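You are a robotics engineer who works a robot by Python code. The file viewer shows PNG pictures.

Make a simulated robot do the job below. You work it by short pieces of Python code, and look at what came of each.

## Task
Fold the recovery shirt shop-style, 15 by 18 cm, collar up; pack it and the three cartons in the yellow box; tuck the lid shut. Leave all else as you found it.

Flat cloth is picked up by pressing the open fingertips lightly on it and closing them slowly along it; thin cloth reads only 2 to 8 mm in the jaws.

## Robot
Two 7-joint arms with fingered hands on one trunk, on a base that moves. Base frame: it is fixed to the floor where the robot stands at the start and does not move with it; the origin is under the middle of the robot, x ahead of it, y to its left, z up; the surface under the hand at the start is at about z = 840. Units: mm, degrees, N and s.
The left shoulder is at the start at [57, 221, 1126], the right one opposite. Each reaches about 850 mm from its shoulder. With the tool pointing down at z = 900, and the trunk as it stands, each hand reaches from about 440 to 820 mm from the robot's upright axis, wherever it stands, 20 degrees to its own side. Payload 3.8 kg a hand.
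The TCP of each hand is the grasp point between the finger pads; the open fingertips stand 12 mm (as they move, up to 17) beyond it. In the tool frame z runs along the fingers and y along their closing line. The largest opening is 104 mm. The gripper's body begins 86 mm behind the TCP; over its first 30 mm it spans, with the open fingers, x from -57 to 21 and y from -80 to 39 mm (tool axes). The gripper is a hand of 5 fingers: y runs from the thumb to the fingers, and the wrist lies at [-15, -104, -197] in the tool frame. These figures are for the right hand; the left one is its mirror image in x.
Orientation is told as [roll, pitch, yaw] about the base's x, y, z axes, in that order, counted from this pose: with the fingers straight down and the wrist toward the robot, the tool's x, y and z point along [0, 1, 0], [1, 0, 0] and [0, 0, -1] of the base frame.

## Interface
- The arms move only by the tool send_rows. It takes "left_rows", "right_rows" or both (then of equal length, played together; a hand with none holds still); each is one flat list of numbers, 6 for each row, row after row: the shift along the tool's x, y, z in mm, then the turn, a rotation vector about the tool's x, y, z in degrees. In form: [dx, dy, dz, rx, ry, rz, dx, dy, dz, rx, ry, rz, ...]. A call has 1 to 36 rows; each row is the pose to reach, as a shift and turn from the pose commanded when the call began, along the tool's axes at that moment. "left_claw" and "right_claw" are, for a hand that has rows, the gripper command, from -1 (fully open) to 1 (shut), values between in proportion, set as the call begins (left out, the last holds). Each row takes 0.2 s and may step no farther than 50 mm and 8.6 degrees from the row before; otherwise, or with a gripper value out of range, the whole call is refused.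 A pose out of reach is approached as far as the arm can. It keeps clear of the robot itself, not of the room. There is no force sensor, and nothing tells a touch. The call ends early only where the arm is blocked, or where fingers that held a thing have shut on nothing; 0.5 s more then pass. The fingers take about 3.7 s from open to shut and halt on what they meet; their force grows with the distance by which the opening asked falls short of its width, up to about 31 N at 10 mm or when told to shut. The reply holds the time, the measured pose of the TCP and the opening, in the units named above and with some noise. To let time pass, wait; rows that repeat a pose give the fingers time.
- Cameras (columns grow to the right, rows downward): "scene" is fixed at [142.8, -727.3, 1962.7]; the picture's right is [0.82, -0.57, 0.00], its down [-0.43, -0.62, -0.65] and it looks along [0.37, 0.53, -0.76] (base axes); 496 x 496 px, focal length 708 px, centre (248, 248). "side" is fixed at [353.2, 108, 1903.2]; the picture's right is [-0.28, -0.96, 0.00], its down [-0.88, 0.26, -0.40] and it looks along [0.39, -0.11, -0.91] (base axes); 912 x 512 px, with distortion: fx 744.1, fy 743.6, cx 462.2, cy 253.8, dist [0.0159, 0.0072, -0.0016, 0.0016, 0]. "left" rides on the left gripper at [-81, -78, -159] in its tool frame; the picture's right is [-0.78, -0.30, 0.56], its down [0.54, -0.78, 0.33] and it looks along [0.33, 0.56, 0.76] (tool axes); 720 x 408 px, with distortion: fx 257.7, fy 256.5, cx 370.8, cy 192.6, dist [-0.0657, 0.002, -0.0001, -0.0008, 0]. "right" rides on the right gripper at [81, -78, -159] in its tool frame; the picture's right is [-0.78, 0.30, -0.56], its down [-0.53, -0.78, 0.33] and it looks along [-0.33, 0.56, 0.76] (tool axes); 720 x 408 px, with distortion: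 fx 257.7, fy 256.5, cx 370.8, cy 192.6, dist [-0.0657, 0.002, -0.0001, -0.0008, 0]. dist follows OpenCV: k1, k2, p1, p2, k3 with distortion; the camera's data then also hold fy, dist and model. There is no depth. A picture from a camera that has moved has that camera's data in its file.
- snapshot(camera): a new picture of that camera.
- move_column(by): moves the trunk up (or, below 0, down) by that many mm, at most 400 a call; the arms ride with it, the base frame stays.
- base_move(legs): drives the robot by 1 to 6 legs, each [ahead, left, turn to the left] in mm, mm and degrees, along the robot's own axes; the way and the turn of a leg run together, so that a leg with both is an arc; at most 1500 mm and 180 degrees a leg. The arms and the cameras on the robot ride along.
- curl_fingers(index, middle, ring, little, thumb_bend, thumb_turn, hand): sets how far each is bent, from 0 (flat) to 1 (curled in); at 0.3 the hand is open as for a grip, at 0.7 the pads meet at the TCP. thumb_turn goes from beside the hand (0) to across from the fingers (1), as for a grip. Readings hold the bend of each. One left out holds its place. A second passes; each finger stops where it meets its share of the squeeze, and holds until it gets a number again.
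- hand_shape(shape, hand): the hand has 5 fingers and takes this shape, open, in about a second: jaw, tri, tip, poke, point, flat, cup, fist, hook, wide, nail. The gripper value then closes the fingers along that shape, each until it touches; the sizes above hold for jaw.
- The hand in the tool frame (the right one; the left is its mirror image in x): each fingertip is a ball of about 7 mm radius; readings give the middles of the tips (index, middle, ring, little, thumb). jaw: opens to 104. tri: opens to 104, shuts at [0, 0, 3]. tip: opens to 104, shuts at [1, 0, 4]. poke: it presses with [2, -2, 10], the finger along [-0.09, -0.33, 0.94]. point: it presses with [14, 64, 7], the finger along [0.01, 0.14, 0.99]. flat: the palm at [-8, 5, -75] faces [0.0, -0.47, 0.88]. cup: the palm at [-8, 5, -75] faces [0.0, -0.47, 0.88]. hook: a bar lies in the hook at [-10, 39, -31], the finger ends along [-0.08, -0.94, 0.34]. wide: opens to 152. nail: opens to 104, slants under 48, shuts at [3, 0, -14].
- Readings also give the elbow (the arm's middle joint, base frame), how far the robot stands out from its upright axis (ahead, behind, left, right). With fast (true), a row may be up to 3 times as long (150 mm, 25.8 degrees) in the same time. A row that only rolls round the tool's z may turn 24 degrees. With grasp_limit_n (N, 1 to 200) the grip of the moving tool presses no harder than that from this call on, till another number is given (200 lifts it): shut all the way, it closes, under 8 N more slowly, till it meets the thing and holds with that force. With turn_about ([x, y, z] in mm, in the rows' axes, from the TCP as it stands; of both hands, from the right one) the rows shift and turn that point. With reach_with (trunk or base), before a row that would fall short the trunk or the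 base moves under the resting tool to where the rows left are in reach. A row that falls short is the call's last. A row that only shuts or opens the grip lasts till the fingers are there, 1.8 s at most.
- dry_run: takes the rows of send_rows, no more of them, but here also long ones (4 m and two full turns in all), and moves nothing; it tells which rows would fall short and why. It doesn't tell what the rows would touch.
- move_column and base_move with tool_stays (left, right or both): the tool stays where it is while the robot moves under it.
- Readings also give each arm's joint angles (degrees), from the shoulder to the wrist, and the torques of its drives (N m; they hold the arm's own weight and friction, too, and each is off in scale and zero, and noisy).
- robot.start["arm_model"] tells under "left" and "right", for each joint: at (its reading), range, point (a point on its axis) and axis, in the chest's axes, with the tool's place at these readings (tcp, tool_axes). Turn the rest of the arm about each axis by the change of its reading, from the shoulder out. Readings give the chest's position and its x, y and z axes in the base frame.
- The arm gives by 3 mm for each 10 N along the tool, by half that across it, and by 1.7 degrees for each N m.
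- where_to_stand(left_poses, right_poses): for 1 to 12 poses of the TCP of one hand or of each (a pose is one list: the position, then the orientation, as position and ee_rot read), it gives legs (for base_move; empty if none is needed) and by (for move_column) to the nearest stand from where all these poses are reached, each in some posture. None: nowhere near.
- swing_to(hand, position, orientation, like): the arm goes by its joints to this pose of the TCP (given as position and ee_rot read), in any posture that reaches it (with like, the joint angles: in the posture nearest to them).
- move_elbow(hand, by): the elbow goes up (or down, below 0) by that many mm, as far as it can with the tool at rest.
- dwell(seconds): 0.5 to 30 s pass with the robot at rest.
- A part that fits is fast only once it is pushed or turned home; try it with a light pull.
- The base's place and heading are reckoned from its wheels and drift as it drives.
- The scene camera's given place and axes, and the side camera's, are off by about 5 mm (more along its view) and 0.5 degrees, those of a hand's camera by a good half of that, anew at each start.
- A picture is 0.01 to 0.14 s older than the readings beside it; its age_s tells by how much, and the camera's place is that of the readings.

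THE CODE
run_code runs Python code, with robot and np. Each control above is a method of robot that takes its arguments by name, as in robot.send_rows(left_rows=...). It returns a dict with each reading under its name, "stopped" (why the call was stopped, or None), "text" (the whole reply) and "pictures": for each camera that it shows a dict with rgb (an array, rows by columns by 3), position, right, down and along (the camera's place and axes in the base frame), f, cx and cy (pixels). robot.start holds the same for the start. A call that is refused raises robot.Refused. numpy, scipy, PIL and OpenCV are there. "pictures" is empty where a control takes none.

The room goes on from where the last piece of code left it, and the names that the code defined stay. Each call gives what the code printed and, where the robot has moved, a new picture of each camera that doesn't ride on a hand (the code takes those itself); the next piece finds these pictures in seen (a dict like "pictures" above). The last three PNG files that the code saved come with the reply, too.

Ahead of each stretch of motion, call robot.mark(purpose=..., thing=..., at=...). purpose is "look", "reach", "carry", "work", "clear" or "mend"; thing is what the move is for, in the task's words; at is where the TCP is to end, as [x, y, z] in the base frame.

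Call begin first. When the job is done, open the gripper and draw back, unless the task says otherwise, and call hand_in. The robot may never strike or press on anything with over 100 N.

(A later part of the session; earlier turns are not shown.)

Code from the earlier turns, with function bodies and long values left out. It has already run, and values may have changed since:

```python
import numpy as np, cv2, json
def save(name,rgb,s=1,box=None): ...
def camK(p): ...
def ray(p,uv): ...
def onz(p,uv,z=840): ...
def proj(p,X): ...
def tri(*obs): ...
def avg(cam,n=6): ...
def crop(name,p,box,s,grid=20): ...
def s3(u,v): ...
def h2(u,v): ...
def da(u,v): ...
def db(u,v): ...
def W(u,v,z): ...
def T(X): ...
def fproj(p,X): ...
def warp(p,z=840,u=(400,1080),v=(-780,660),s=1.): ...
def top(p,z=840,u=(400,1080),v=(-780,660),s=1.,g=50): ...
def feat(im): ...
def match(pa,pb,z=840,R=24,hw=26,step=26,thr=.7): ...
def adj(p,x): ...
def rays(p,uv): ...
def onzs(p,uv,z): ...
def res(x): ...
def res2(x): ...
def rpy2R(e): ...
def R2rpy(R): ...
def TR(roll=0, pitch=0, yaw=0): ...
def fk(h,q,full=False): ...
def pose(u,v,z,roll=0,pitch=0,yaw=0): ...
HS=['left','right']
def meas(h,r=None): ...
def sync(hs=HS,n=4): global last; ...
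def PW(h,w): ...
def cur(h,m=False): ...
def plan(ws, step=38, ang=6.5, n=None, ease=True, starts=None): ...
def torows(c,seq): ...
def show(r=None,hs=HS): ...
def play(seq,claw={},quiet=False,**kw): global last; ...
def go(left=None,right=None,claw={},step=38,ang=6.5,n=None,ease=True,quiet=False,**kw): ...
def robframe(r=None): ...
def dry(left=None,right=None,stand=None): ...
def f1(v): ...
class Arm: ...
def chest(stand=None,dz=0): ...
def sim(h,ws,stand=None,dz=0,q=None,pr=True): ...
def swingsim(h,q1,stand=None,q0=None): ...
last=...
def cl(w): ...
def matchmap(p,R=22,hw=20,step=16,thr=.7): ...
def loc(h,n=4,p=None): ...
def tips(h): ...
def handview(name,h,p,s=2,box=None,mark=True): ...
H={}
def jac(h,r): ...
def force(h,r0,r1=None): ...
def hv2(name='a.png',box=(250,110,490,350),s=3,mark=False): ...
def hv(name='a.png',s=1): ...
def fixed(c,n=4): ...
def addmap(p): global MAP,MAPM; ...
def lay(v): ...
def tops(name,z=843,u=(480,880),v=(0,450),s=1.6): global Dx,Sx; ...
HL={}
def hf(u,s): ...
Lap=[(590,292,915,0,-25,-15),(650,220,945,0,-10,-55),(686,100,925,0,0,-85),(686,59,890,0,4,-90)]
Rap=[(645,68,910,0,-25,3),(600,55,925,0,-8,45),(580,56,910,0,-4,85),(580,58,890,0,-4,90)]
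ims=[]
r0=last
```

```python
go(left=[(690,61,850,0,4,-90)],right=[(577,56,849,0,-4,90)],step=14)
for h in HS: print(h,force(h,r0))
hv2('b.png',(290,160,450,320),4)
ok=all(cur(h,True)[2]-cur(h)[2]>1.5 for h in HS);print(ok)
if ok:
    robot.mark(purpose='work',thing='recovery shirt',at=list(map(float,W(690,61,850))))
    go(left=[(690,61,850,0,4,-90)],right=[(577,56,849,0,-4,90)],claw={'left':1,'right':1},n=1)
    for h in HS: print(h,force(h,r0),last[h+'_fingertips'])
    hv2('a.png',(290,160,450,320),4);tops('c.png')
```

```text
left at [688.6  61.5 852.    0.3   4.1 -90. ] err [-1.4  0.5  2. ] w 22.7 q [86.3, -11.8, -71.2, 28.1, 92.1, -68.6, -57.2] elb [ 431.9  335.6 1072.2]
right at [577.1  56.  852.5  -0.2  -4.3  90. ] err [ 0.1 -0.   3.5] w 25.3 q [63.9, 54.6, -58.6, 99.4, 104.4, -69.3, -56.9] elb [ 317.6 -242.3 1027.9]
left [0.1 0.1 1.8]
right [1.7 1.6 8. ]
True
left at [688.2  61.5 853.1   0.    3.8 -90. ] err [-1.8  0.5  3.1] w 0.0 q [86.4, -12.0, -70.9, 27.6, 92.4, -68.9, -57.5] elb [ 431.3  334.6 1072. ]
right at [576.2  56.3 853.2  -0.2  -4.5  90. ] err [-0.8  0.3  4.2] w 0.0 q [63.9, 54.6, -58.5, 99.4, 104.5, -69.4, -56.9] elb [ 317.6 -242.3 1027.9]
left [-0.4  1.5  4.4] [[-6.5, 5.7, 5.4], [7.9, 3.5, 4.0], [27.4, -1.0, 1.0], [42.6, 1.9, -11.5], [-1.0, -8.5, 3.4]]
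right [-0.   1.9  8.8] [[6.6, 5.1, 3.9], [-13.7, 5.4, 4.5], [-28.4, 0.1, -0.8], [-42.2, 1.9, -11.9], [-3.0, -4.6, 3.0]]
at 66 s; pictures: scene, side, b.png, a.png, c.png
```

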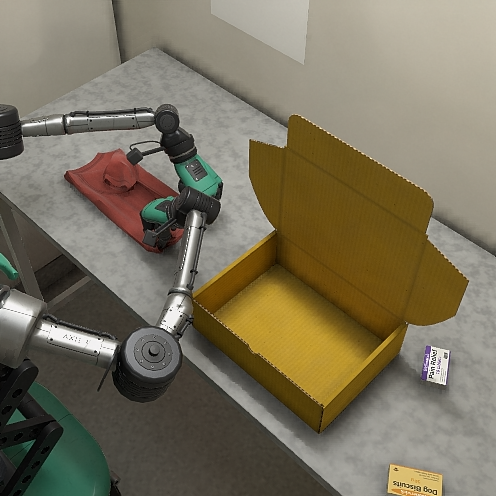

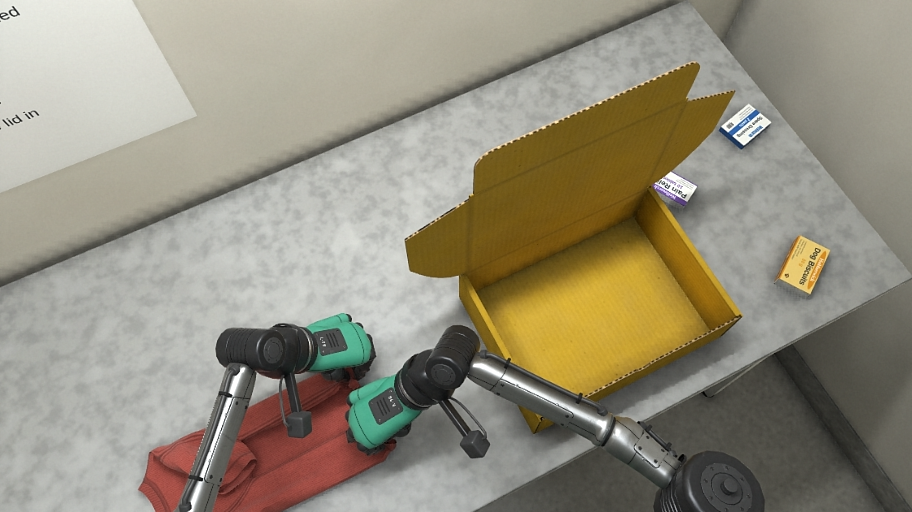

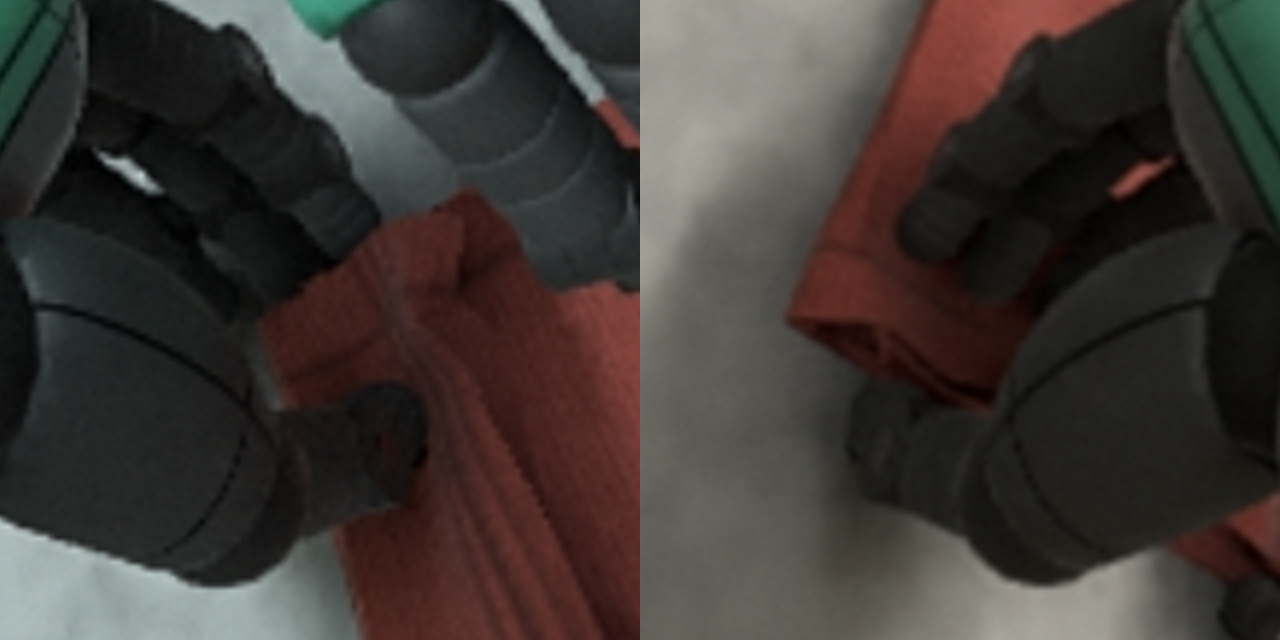

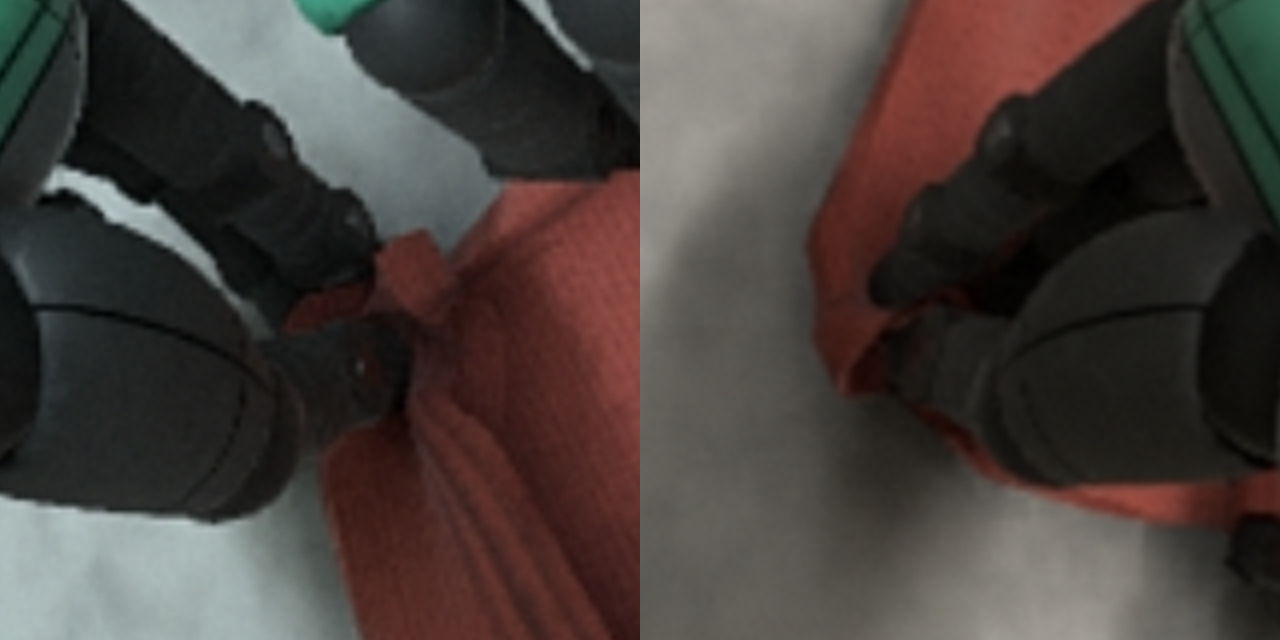

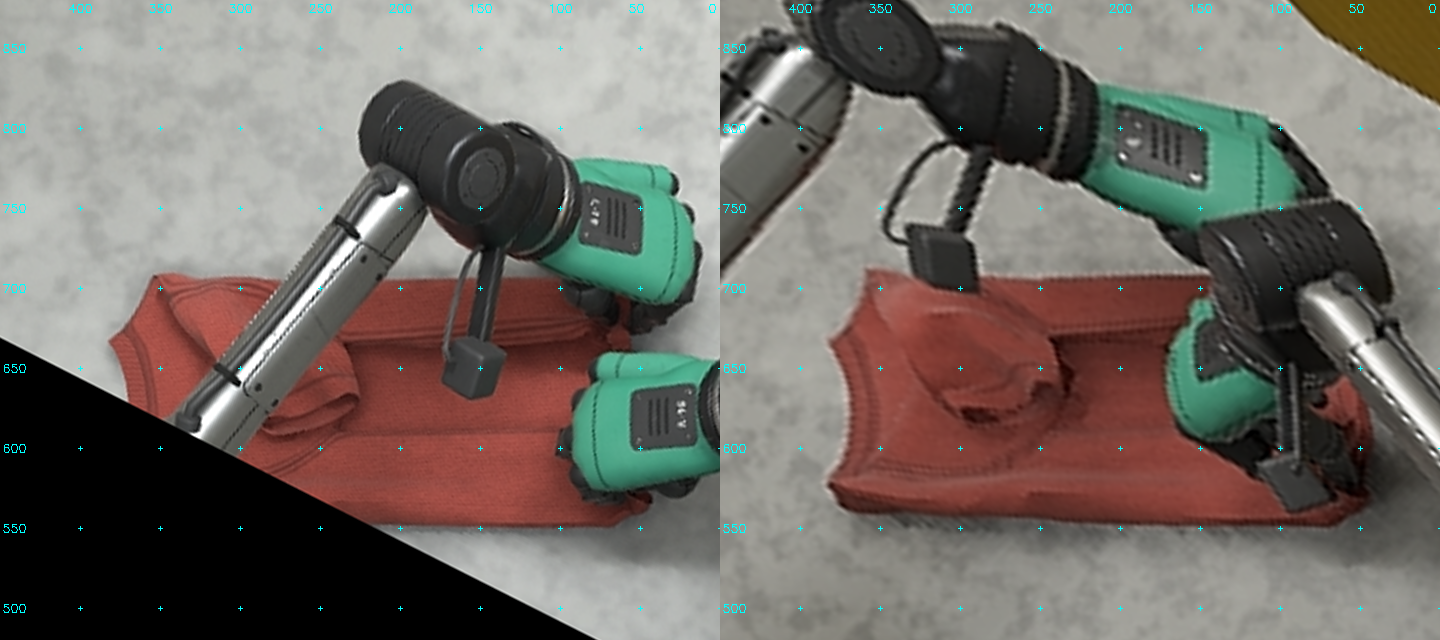

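```python
def arc(u,s,dv,pts_): return [(u+du,v+dv,z,0,p*s,90*s) for du,v,z,p in pts_]
A1=[(0,66,885,-2),(1,100,935,4),(3,160,968,11)]
robot.mark(purpose='work',thing='recovery shirt',at=list(map(float,W(693,163,968))))
go(left=arc(690,-1,4,A1),right=arc(577,1,-1,A1),step=24)
print(last['clock'])
hv('a.png',2);Sx=fixed('scene');crop('b.png',Sx,(50,90,250,270),6,0)
```

```text
left at [692.  165.1 968.8   0.  -11.  -90. ] err [-1.   1.1  0.8] w 0.0 q [87.6, 18.2, -66.2, 61.4, 107.8, -71.1, -53.4] elb [ 439.4  488.7 1080.1]
right at [579.4 159.3 966.4  -0.3  11.2  90.2] err [-0.6  0.3 -1.6] w 0.0 q [86.6, 33.3, -65.0, 96.8, 93.7, -86.1, -29.3] elb [ 409.6 -156.5 1082. ]
68.1
at 68 s; pictures: scene, side, a.png, b.png
```

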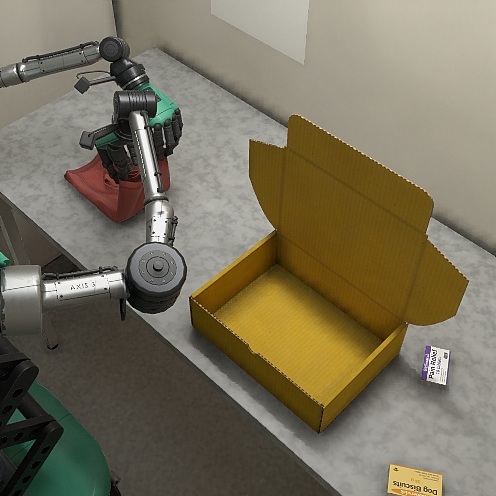

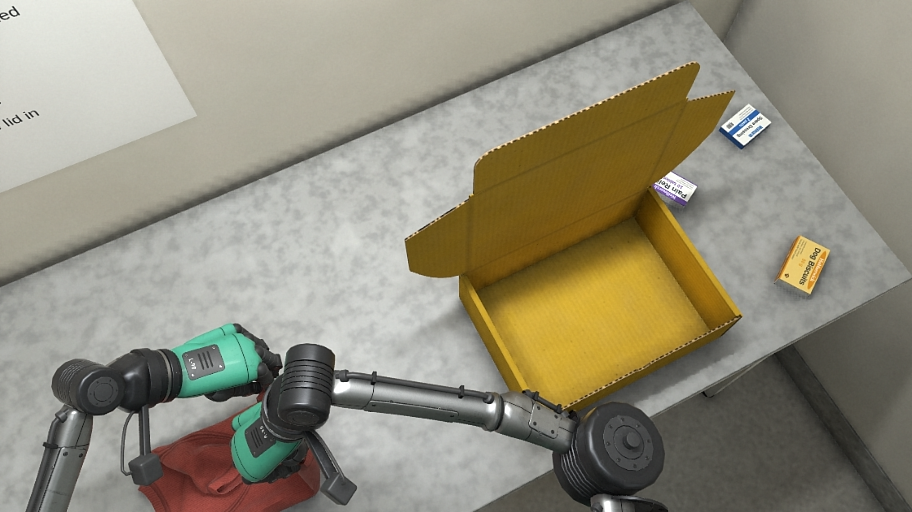

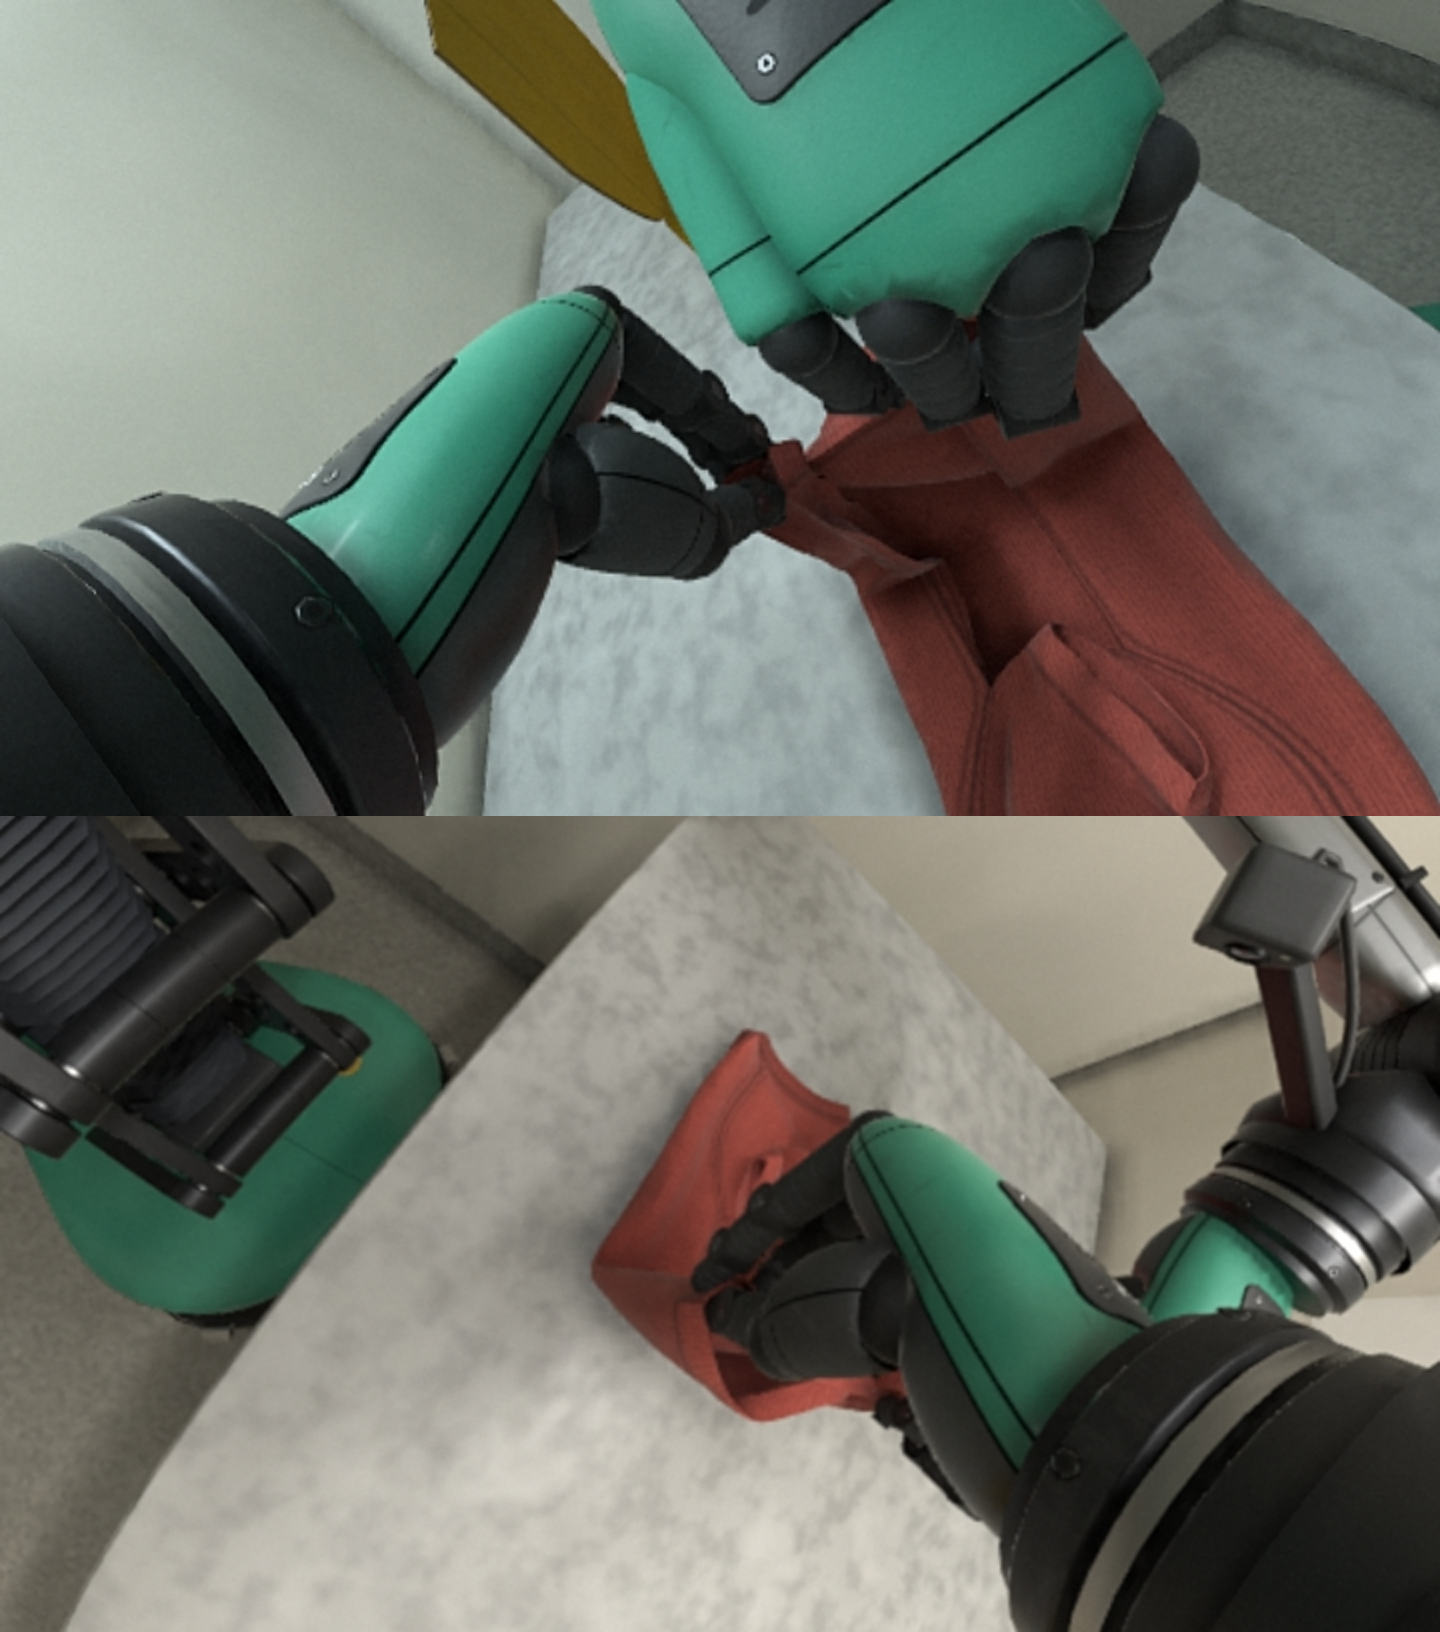

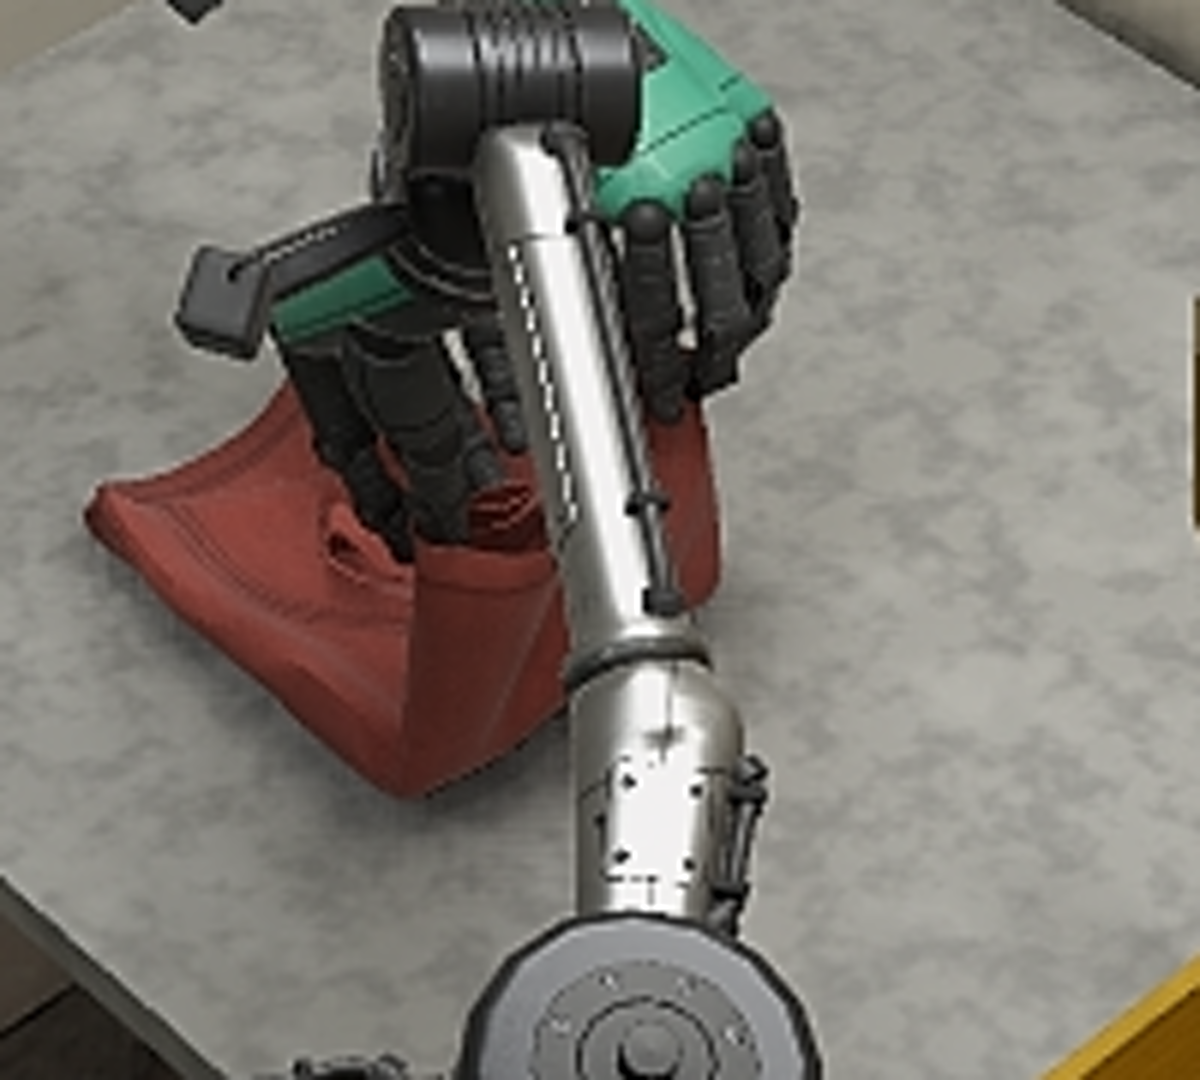

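```python
A2=[(4,215,968,15),(5,275,935,20),(6,325,892,25)]
robot.mark(purpose='work',thing='recovery shirt',at=list(map(float,W(696,329,892))))
go(left=arc(690,-1,4,A2),right=arc(577,1,-1,A2),step=22)
hv('a.png',2);tops('b.png',850,(500,780),(120,440),2.2)
```

```text
left at [695.6 330.3 892.3   0.  -24.8 -89.9] err [-0.4  1.3  0.3] w 0.0 q [72.1, 35.9, -56.5, 58.5, 123.3, -76.7, -80.6] elb [ 388.2  574.4 1024.9]
right at [581.8 324.2 890.3  -0.2  25.   90. ] err [-1.2  0.2 -1.7] w 0.0 q [92.0, -2.7, -81.7, 66.0, 84.1, -83.7, -22.7] elb [ 443.8   24.2 1092.9]
at 71 s; pictures: scene, side, a.png, b.png
```

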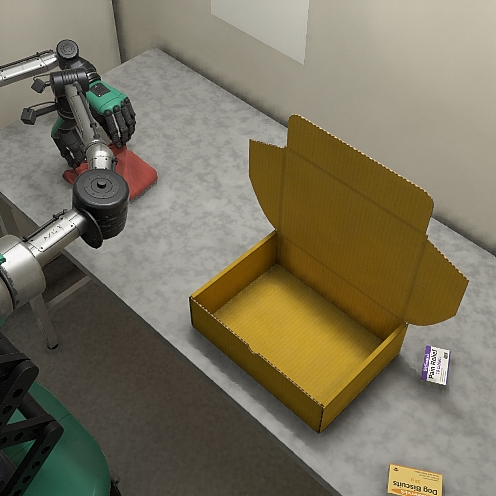

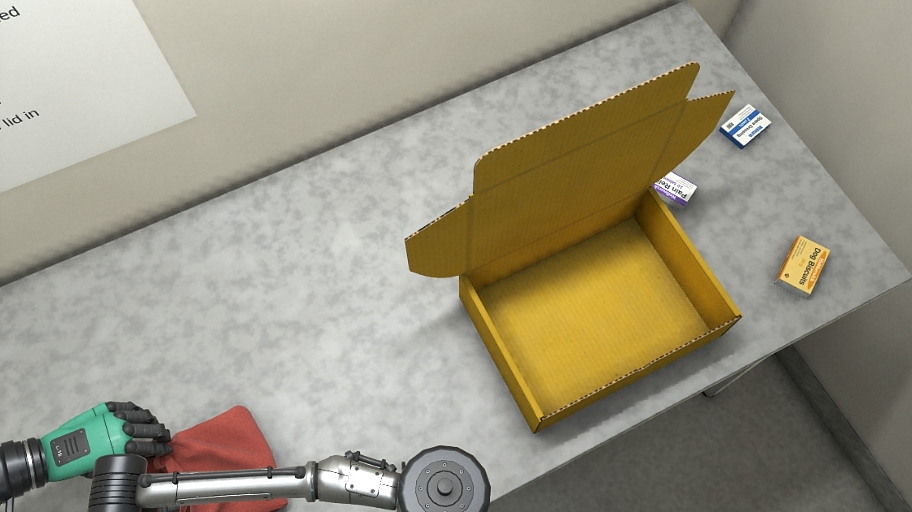

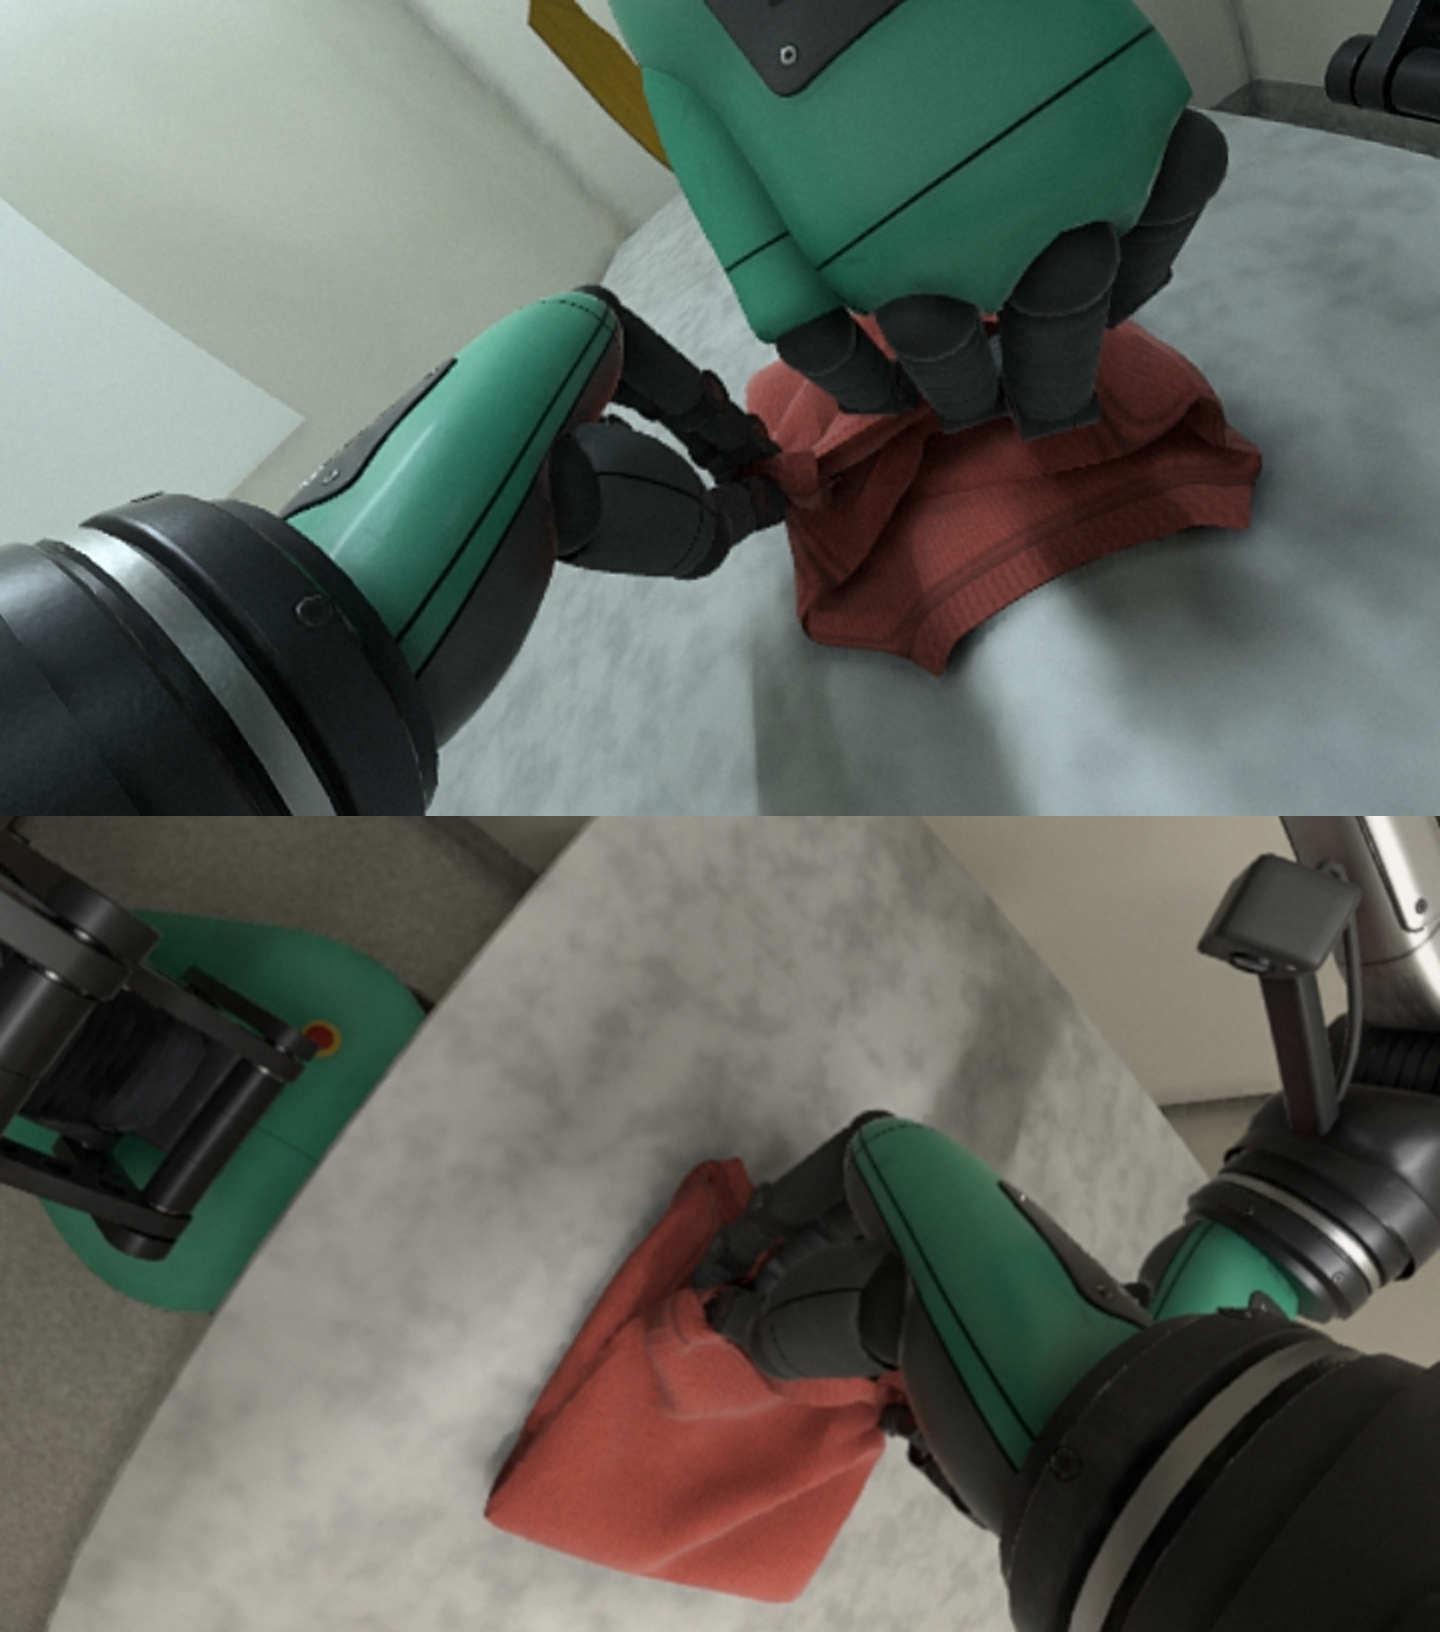

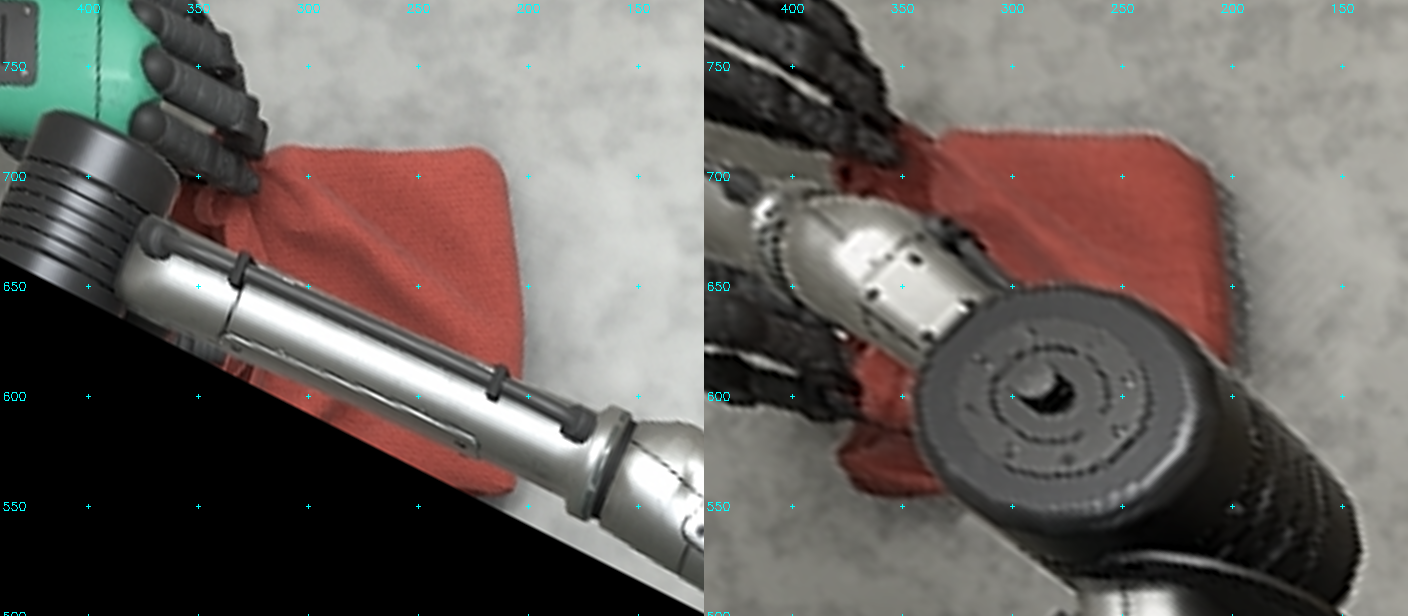

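```python
go(left=[(692,333,880,0,-25,-90)],right=[(578,331,880,0,25,90)],n=2,quiet=True)
robot.mark(purpose='clear',thing='recovery shirt',at=list(map(float,W(692,348,886))))
go(left=[(692,348,886,0,-25,-90)],right=[(578,346,886,0,25,90)],claw={'left':cl(30),'right':cl(30)},n=6,ease=False)
hv('a.png',2)
Lr=[(694,352,920,0,-22,-90),(700,330,965,0,-12,-90),(690,280,975,0,0,-90),(650,235,950,0,8,-90)]
Rr=[(574,346,925,0,22,88),(530,260,990,0,12,70),(520,100,1030,0,0,40),(520,-30,1040,0,0,15)]
print(dry(Lr,Rr)[:100]);sim('right',Rr)
```

```text
left at [691.2 348.5 886.3  -0.  -24.7 -89.9] err [-0.8  0.5  0.3] w 31.2 q [70.9, 37.7, -55.6, 58.7, 123.6, -78.0, -82.0] elb [ 382.4  582.7 1022. ]
right at [577.  346.  884.4  -0.2  25.   90. ] err [-1.  -0.  -1.6] w 31.4 q [94.0, -6.5, -85.2, 62.1, 87.0, -81.0, -22.3] elb [ 440.9   43.  1101. ]
every row is in reach
left fingertips at the last pose, as now bent (base frame): [[595.0, 329.0, 93
[574 346 925   0  22  88] e0 m19(j2) [ 95  -4 -80  66  87 -83 -19] elb [ 444   31 1110] wr [ 588  325 1149]
[530 260 990   0  12  70] e0 m35(j6) [ 97  23 -74 103  87 -80   9] elb [ 435 -106 1122] wr [ 523  199 1207]
[ 520  100 1030    0    0   40] e0 m13(j4) [ 89  59 -59 131  82 -78  30] elb [ 325 -257 1110] wr [ 450   23 1229]
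[ 520  -30 1040    0    0   15] e0 m9(j4) [ 77  81 -43 135  82 -81  38] elb [ 224 -303 1120] wr [ 423  -70 1239]
at 75 s; pictures: scene, side, a.png
```

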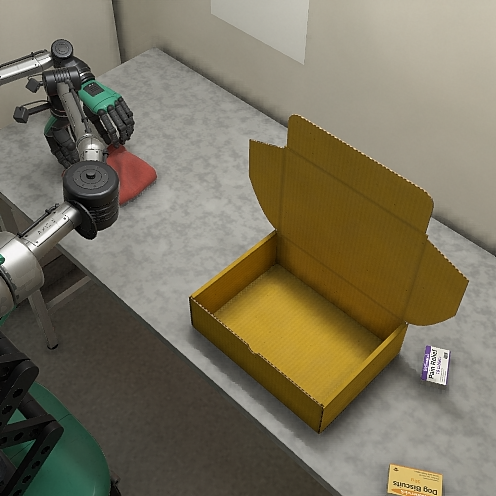

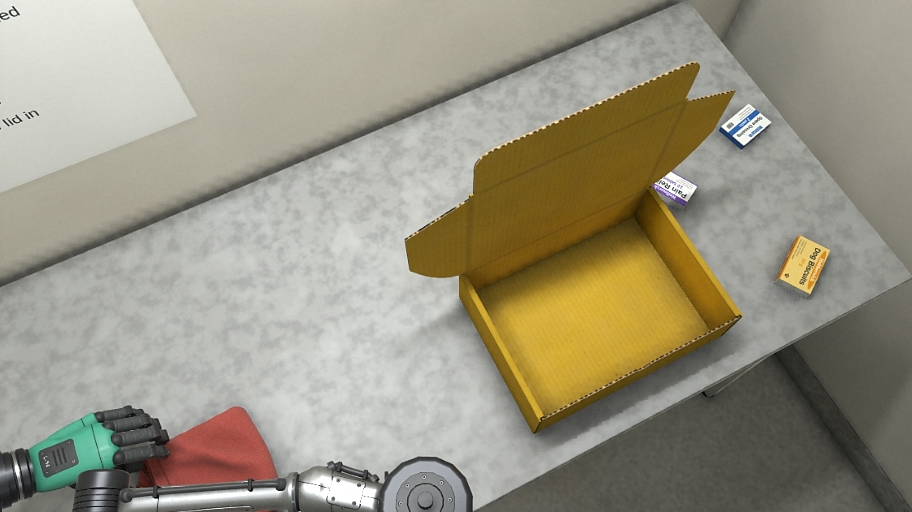

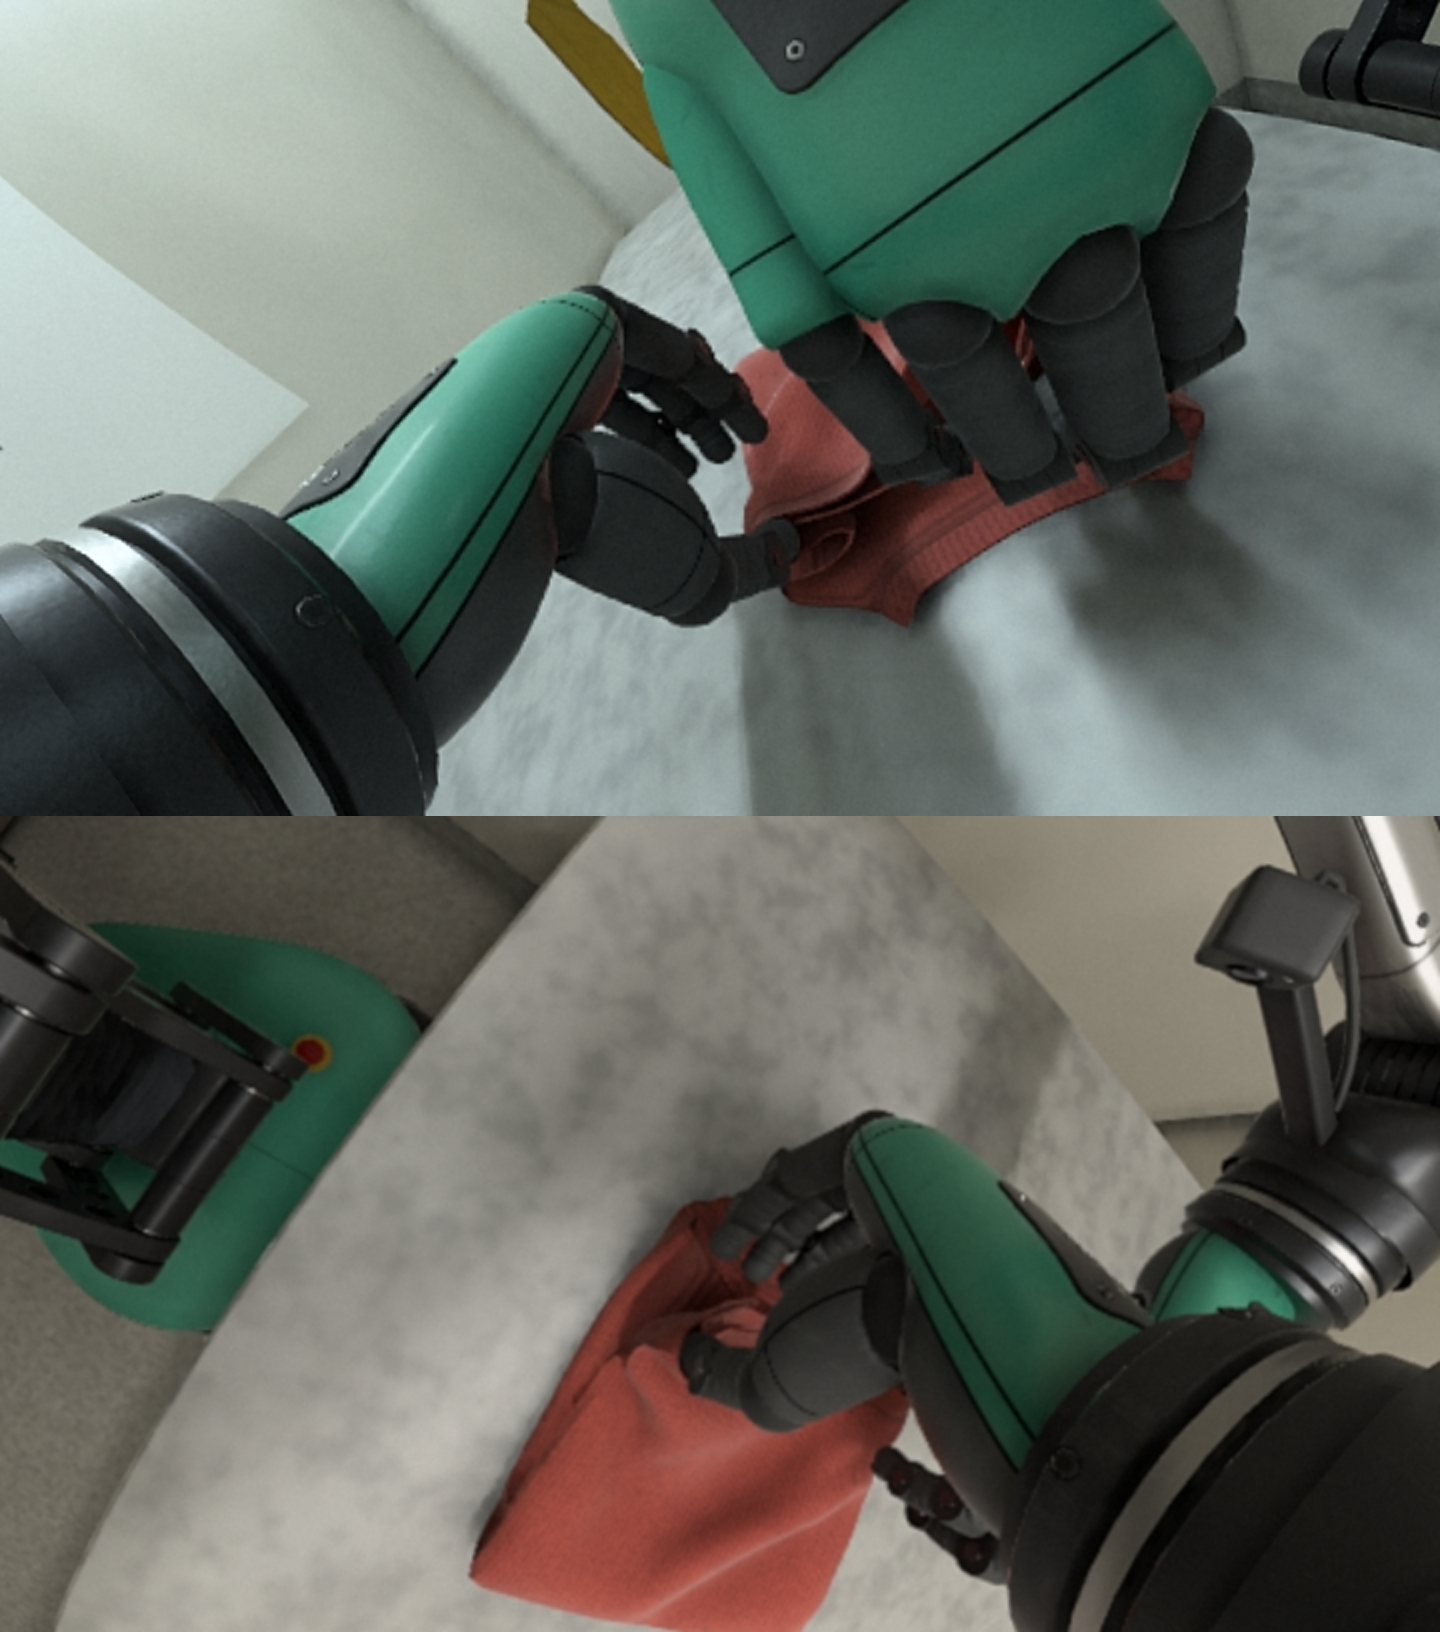

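```python
Lr=[(692,350,915,0,-22,-90),(689,290,935,0,-8,-90),(686,222,900,0,7,-90)]
Rr=[(578,348,915,0,22,90),(576,286,935,0,8,90),(574,216,900,0,-7,90)]
robot.mark(purpose='reach',thing='recovery shirt',at=list(map(float,W(686,222,900))))
go(left=Lr,right=Rr,claw={'left':cl(27),'right':cl(27)},step=30)
print(last['clock'])
ims=[]
for h in HS:
    H[h]=avg(h,4);HL[h],d=loc(h,p=H[h]);ims.append(handview(None,h,H[h],2))
save('a.png',np.vstack(ims));r0=last
tops('b.png',850,(500,780),(120,440),2.2)
save('c.png',np.vstack([top(HL['left'],850,(520,740),(140,420),3,25),top(HL['right'],850,(520,740),(140,420),3,25)]))
def lay4(u,s,p): return [(u,-420,1130,0,0,90*s),(u,-420,1020,0,0,90*s),(u,-340,940,0,5*s,90*s),(u,-262,885,0,p*s,90*s)]
for stn in [(100,-290,0),(70,-290,0)]:
    sim('left',lay4(642,-1,12),stn);sim('right',lay4(535,1,12),stn)
    print(dry(lay4(642,-1,12),lay4(535,1,12),stn)[:200])
```

```text
left at [685.2 223.2 900.5   0.2   7.  -90.2] err [-0.8  1.2  0.5] w 26.2 q [88.4, 20.7, -74.7, 64.0, 98.4, -75.6, -50.5] elb [ 437.4  499.3 1079.9]
right at [573.5 215.  899.1  -0.6  -6.8  89.9] err [-0.5 -1.  -0.9] w 27.0 q [79.3, 37.3, -72.1, 99.6, 99.0, -60.4, -36.4] elb [ 391.2 -173.5 1048.1]
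76.6
left n 91 res 0.14 cam shift [-3.  -4.5  1.8] rot [0.41, 0.27, -0.88] tcp true-told [-4.7 -4.6  1. ]
right n 69 res 0.21 cam shift [1.3 1.3 1.1] rot [-0.06, -0.62, -0.26] tcp true-told [3.3 0.8 1.9]
[ 642 -420 1130    0    0  -90] e0 m20(j2) [108  -3 -61  48 100 -87 -36] elb [ 443 -108 1181] wr [ 658 -314 1321]
[ 642 -420 1020    0    0  -90] e0 m26(j2) [ 93   3 -62  61  92 -80 -35] elb [ 450  -82 1107] wr [ 658 -314 1211]
[ 642 -340  940    0   -5  -90] e0 m39(j6) [ 77  18 -57  77  90 -76 -41] elb [ 427   -1 1032] wr [ 658 -217 1121]
[ 642 -262  885    0  -12  -90] e0 m40(j6) [ 63  29 -47  81  94 -75 -54] elb [383  51 984] wr [ 658 -117 1050]
[ 535 -420 1130    0    0   90] e0 m22(j6) [ 99  50 -55 101 119 -93 -30] elb [ 364 -720 1143] wr [ 550 -522 1329]
[ 535 -420 1020    0    0   90] e0 m30(j6) [ 81  55 -52 110 109 -85 -35] elb [ 341 -737 1083] wr [ 550 -522 1219]
[ 535 -340  940    0    5   90] e0 m33(j4) [ 78  43 -62 111  94 -79 -27] elb [ 379 -690 1055] wr [ 550 -425 1148]
[ 535 -262  885    0   12   90] e0 m37(j6) [ 80  27 -73 102  83 -78 -19] elb [ 419 -618 1045] wr [ 550 -321 1102]
every row is in reach
left fingertips at the last pose, as now bent (base frame): [[588.0, 323.0, 880.0], [604.0, 326.0, 880.0], [621.0, 329.0, 884.0], [636.0, 332.0, 897.0], [587.0, 364.0, 872.0]]
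ri
[ 642 -420 1130    0    0  -90] e0 m12(j2) [111 -11 -58  27  97 -89 -47] elb [ 399 -152 1200] wr [ 658 -314 1321]
[ 642 -420 1020    0    0  -90] e0 m20(j2) [ 95  -3 -61  48  91 -81 -42] elb [ 418 -109 1119] wr [ 658 -314 1211]
[ 642 -340  940    0   -5  -90] e0 m37(j2) [ 79  14 -55  66  89 -78 -47] elb [ 404  -24 1041] wr [ 658 -217 1121]
[ 642 -262  885    0  -12  -90] e0 m38(j6) [ 66  24 -46  71  93 -77 -59] elb [369  28 992] wr [ 658 -117 1050]
[ 535 -420 1130    0    0   90] e0 m21(j6) [101  47 -58  93 117 -94 -34] elb [ 346 -707 1148] wr [ 550 -522 1329]
[ 535 -420 1020    0    0   90] e0 m29(j6) [ 83  51 -54 103 109 -86 -38] elb [ 326 -724 1086] wr [ 550 -522 1219]
[ 535 -340  940    0    5   90] e0 m35(j6) [ 80  40 -63 103  94 -80 -31] elb [ 360 -678 1057] wr [ 550 -425 1148]
[ 535 -262  885    0   12   90] e0 m37(j6) [ 81  24 -72  95  84 -78 -24] elb [ 394 -605 1046] wr [ 550 -321 1102]
every row is in reach
left fingertips at the last pose, as now bent (base frame): [[617.0, 328.0, 880.0], [634.0, 331.0, 880.0], [651.0, 334.0, 884.0], [665.0, 338.0, 897.0], [616.0, 369.0, 872.0]]
ri
at 77 s; pictures: scene, side, a.png, b.png, c.png
```

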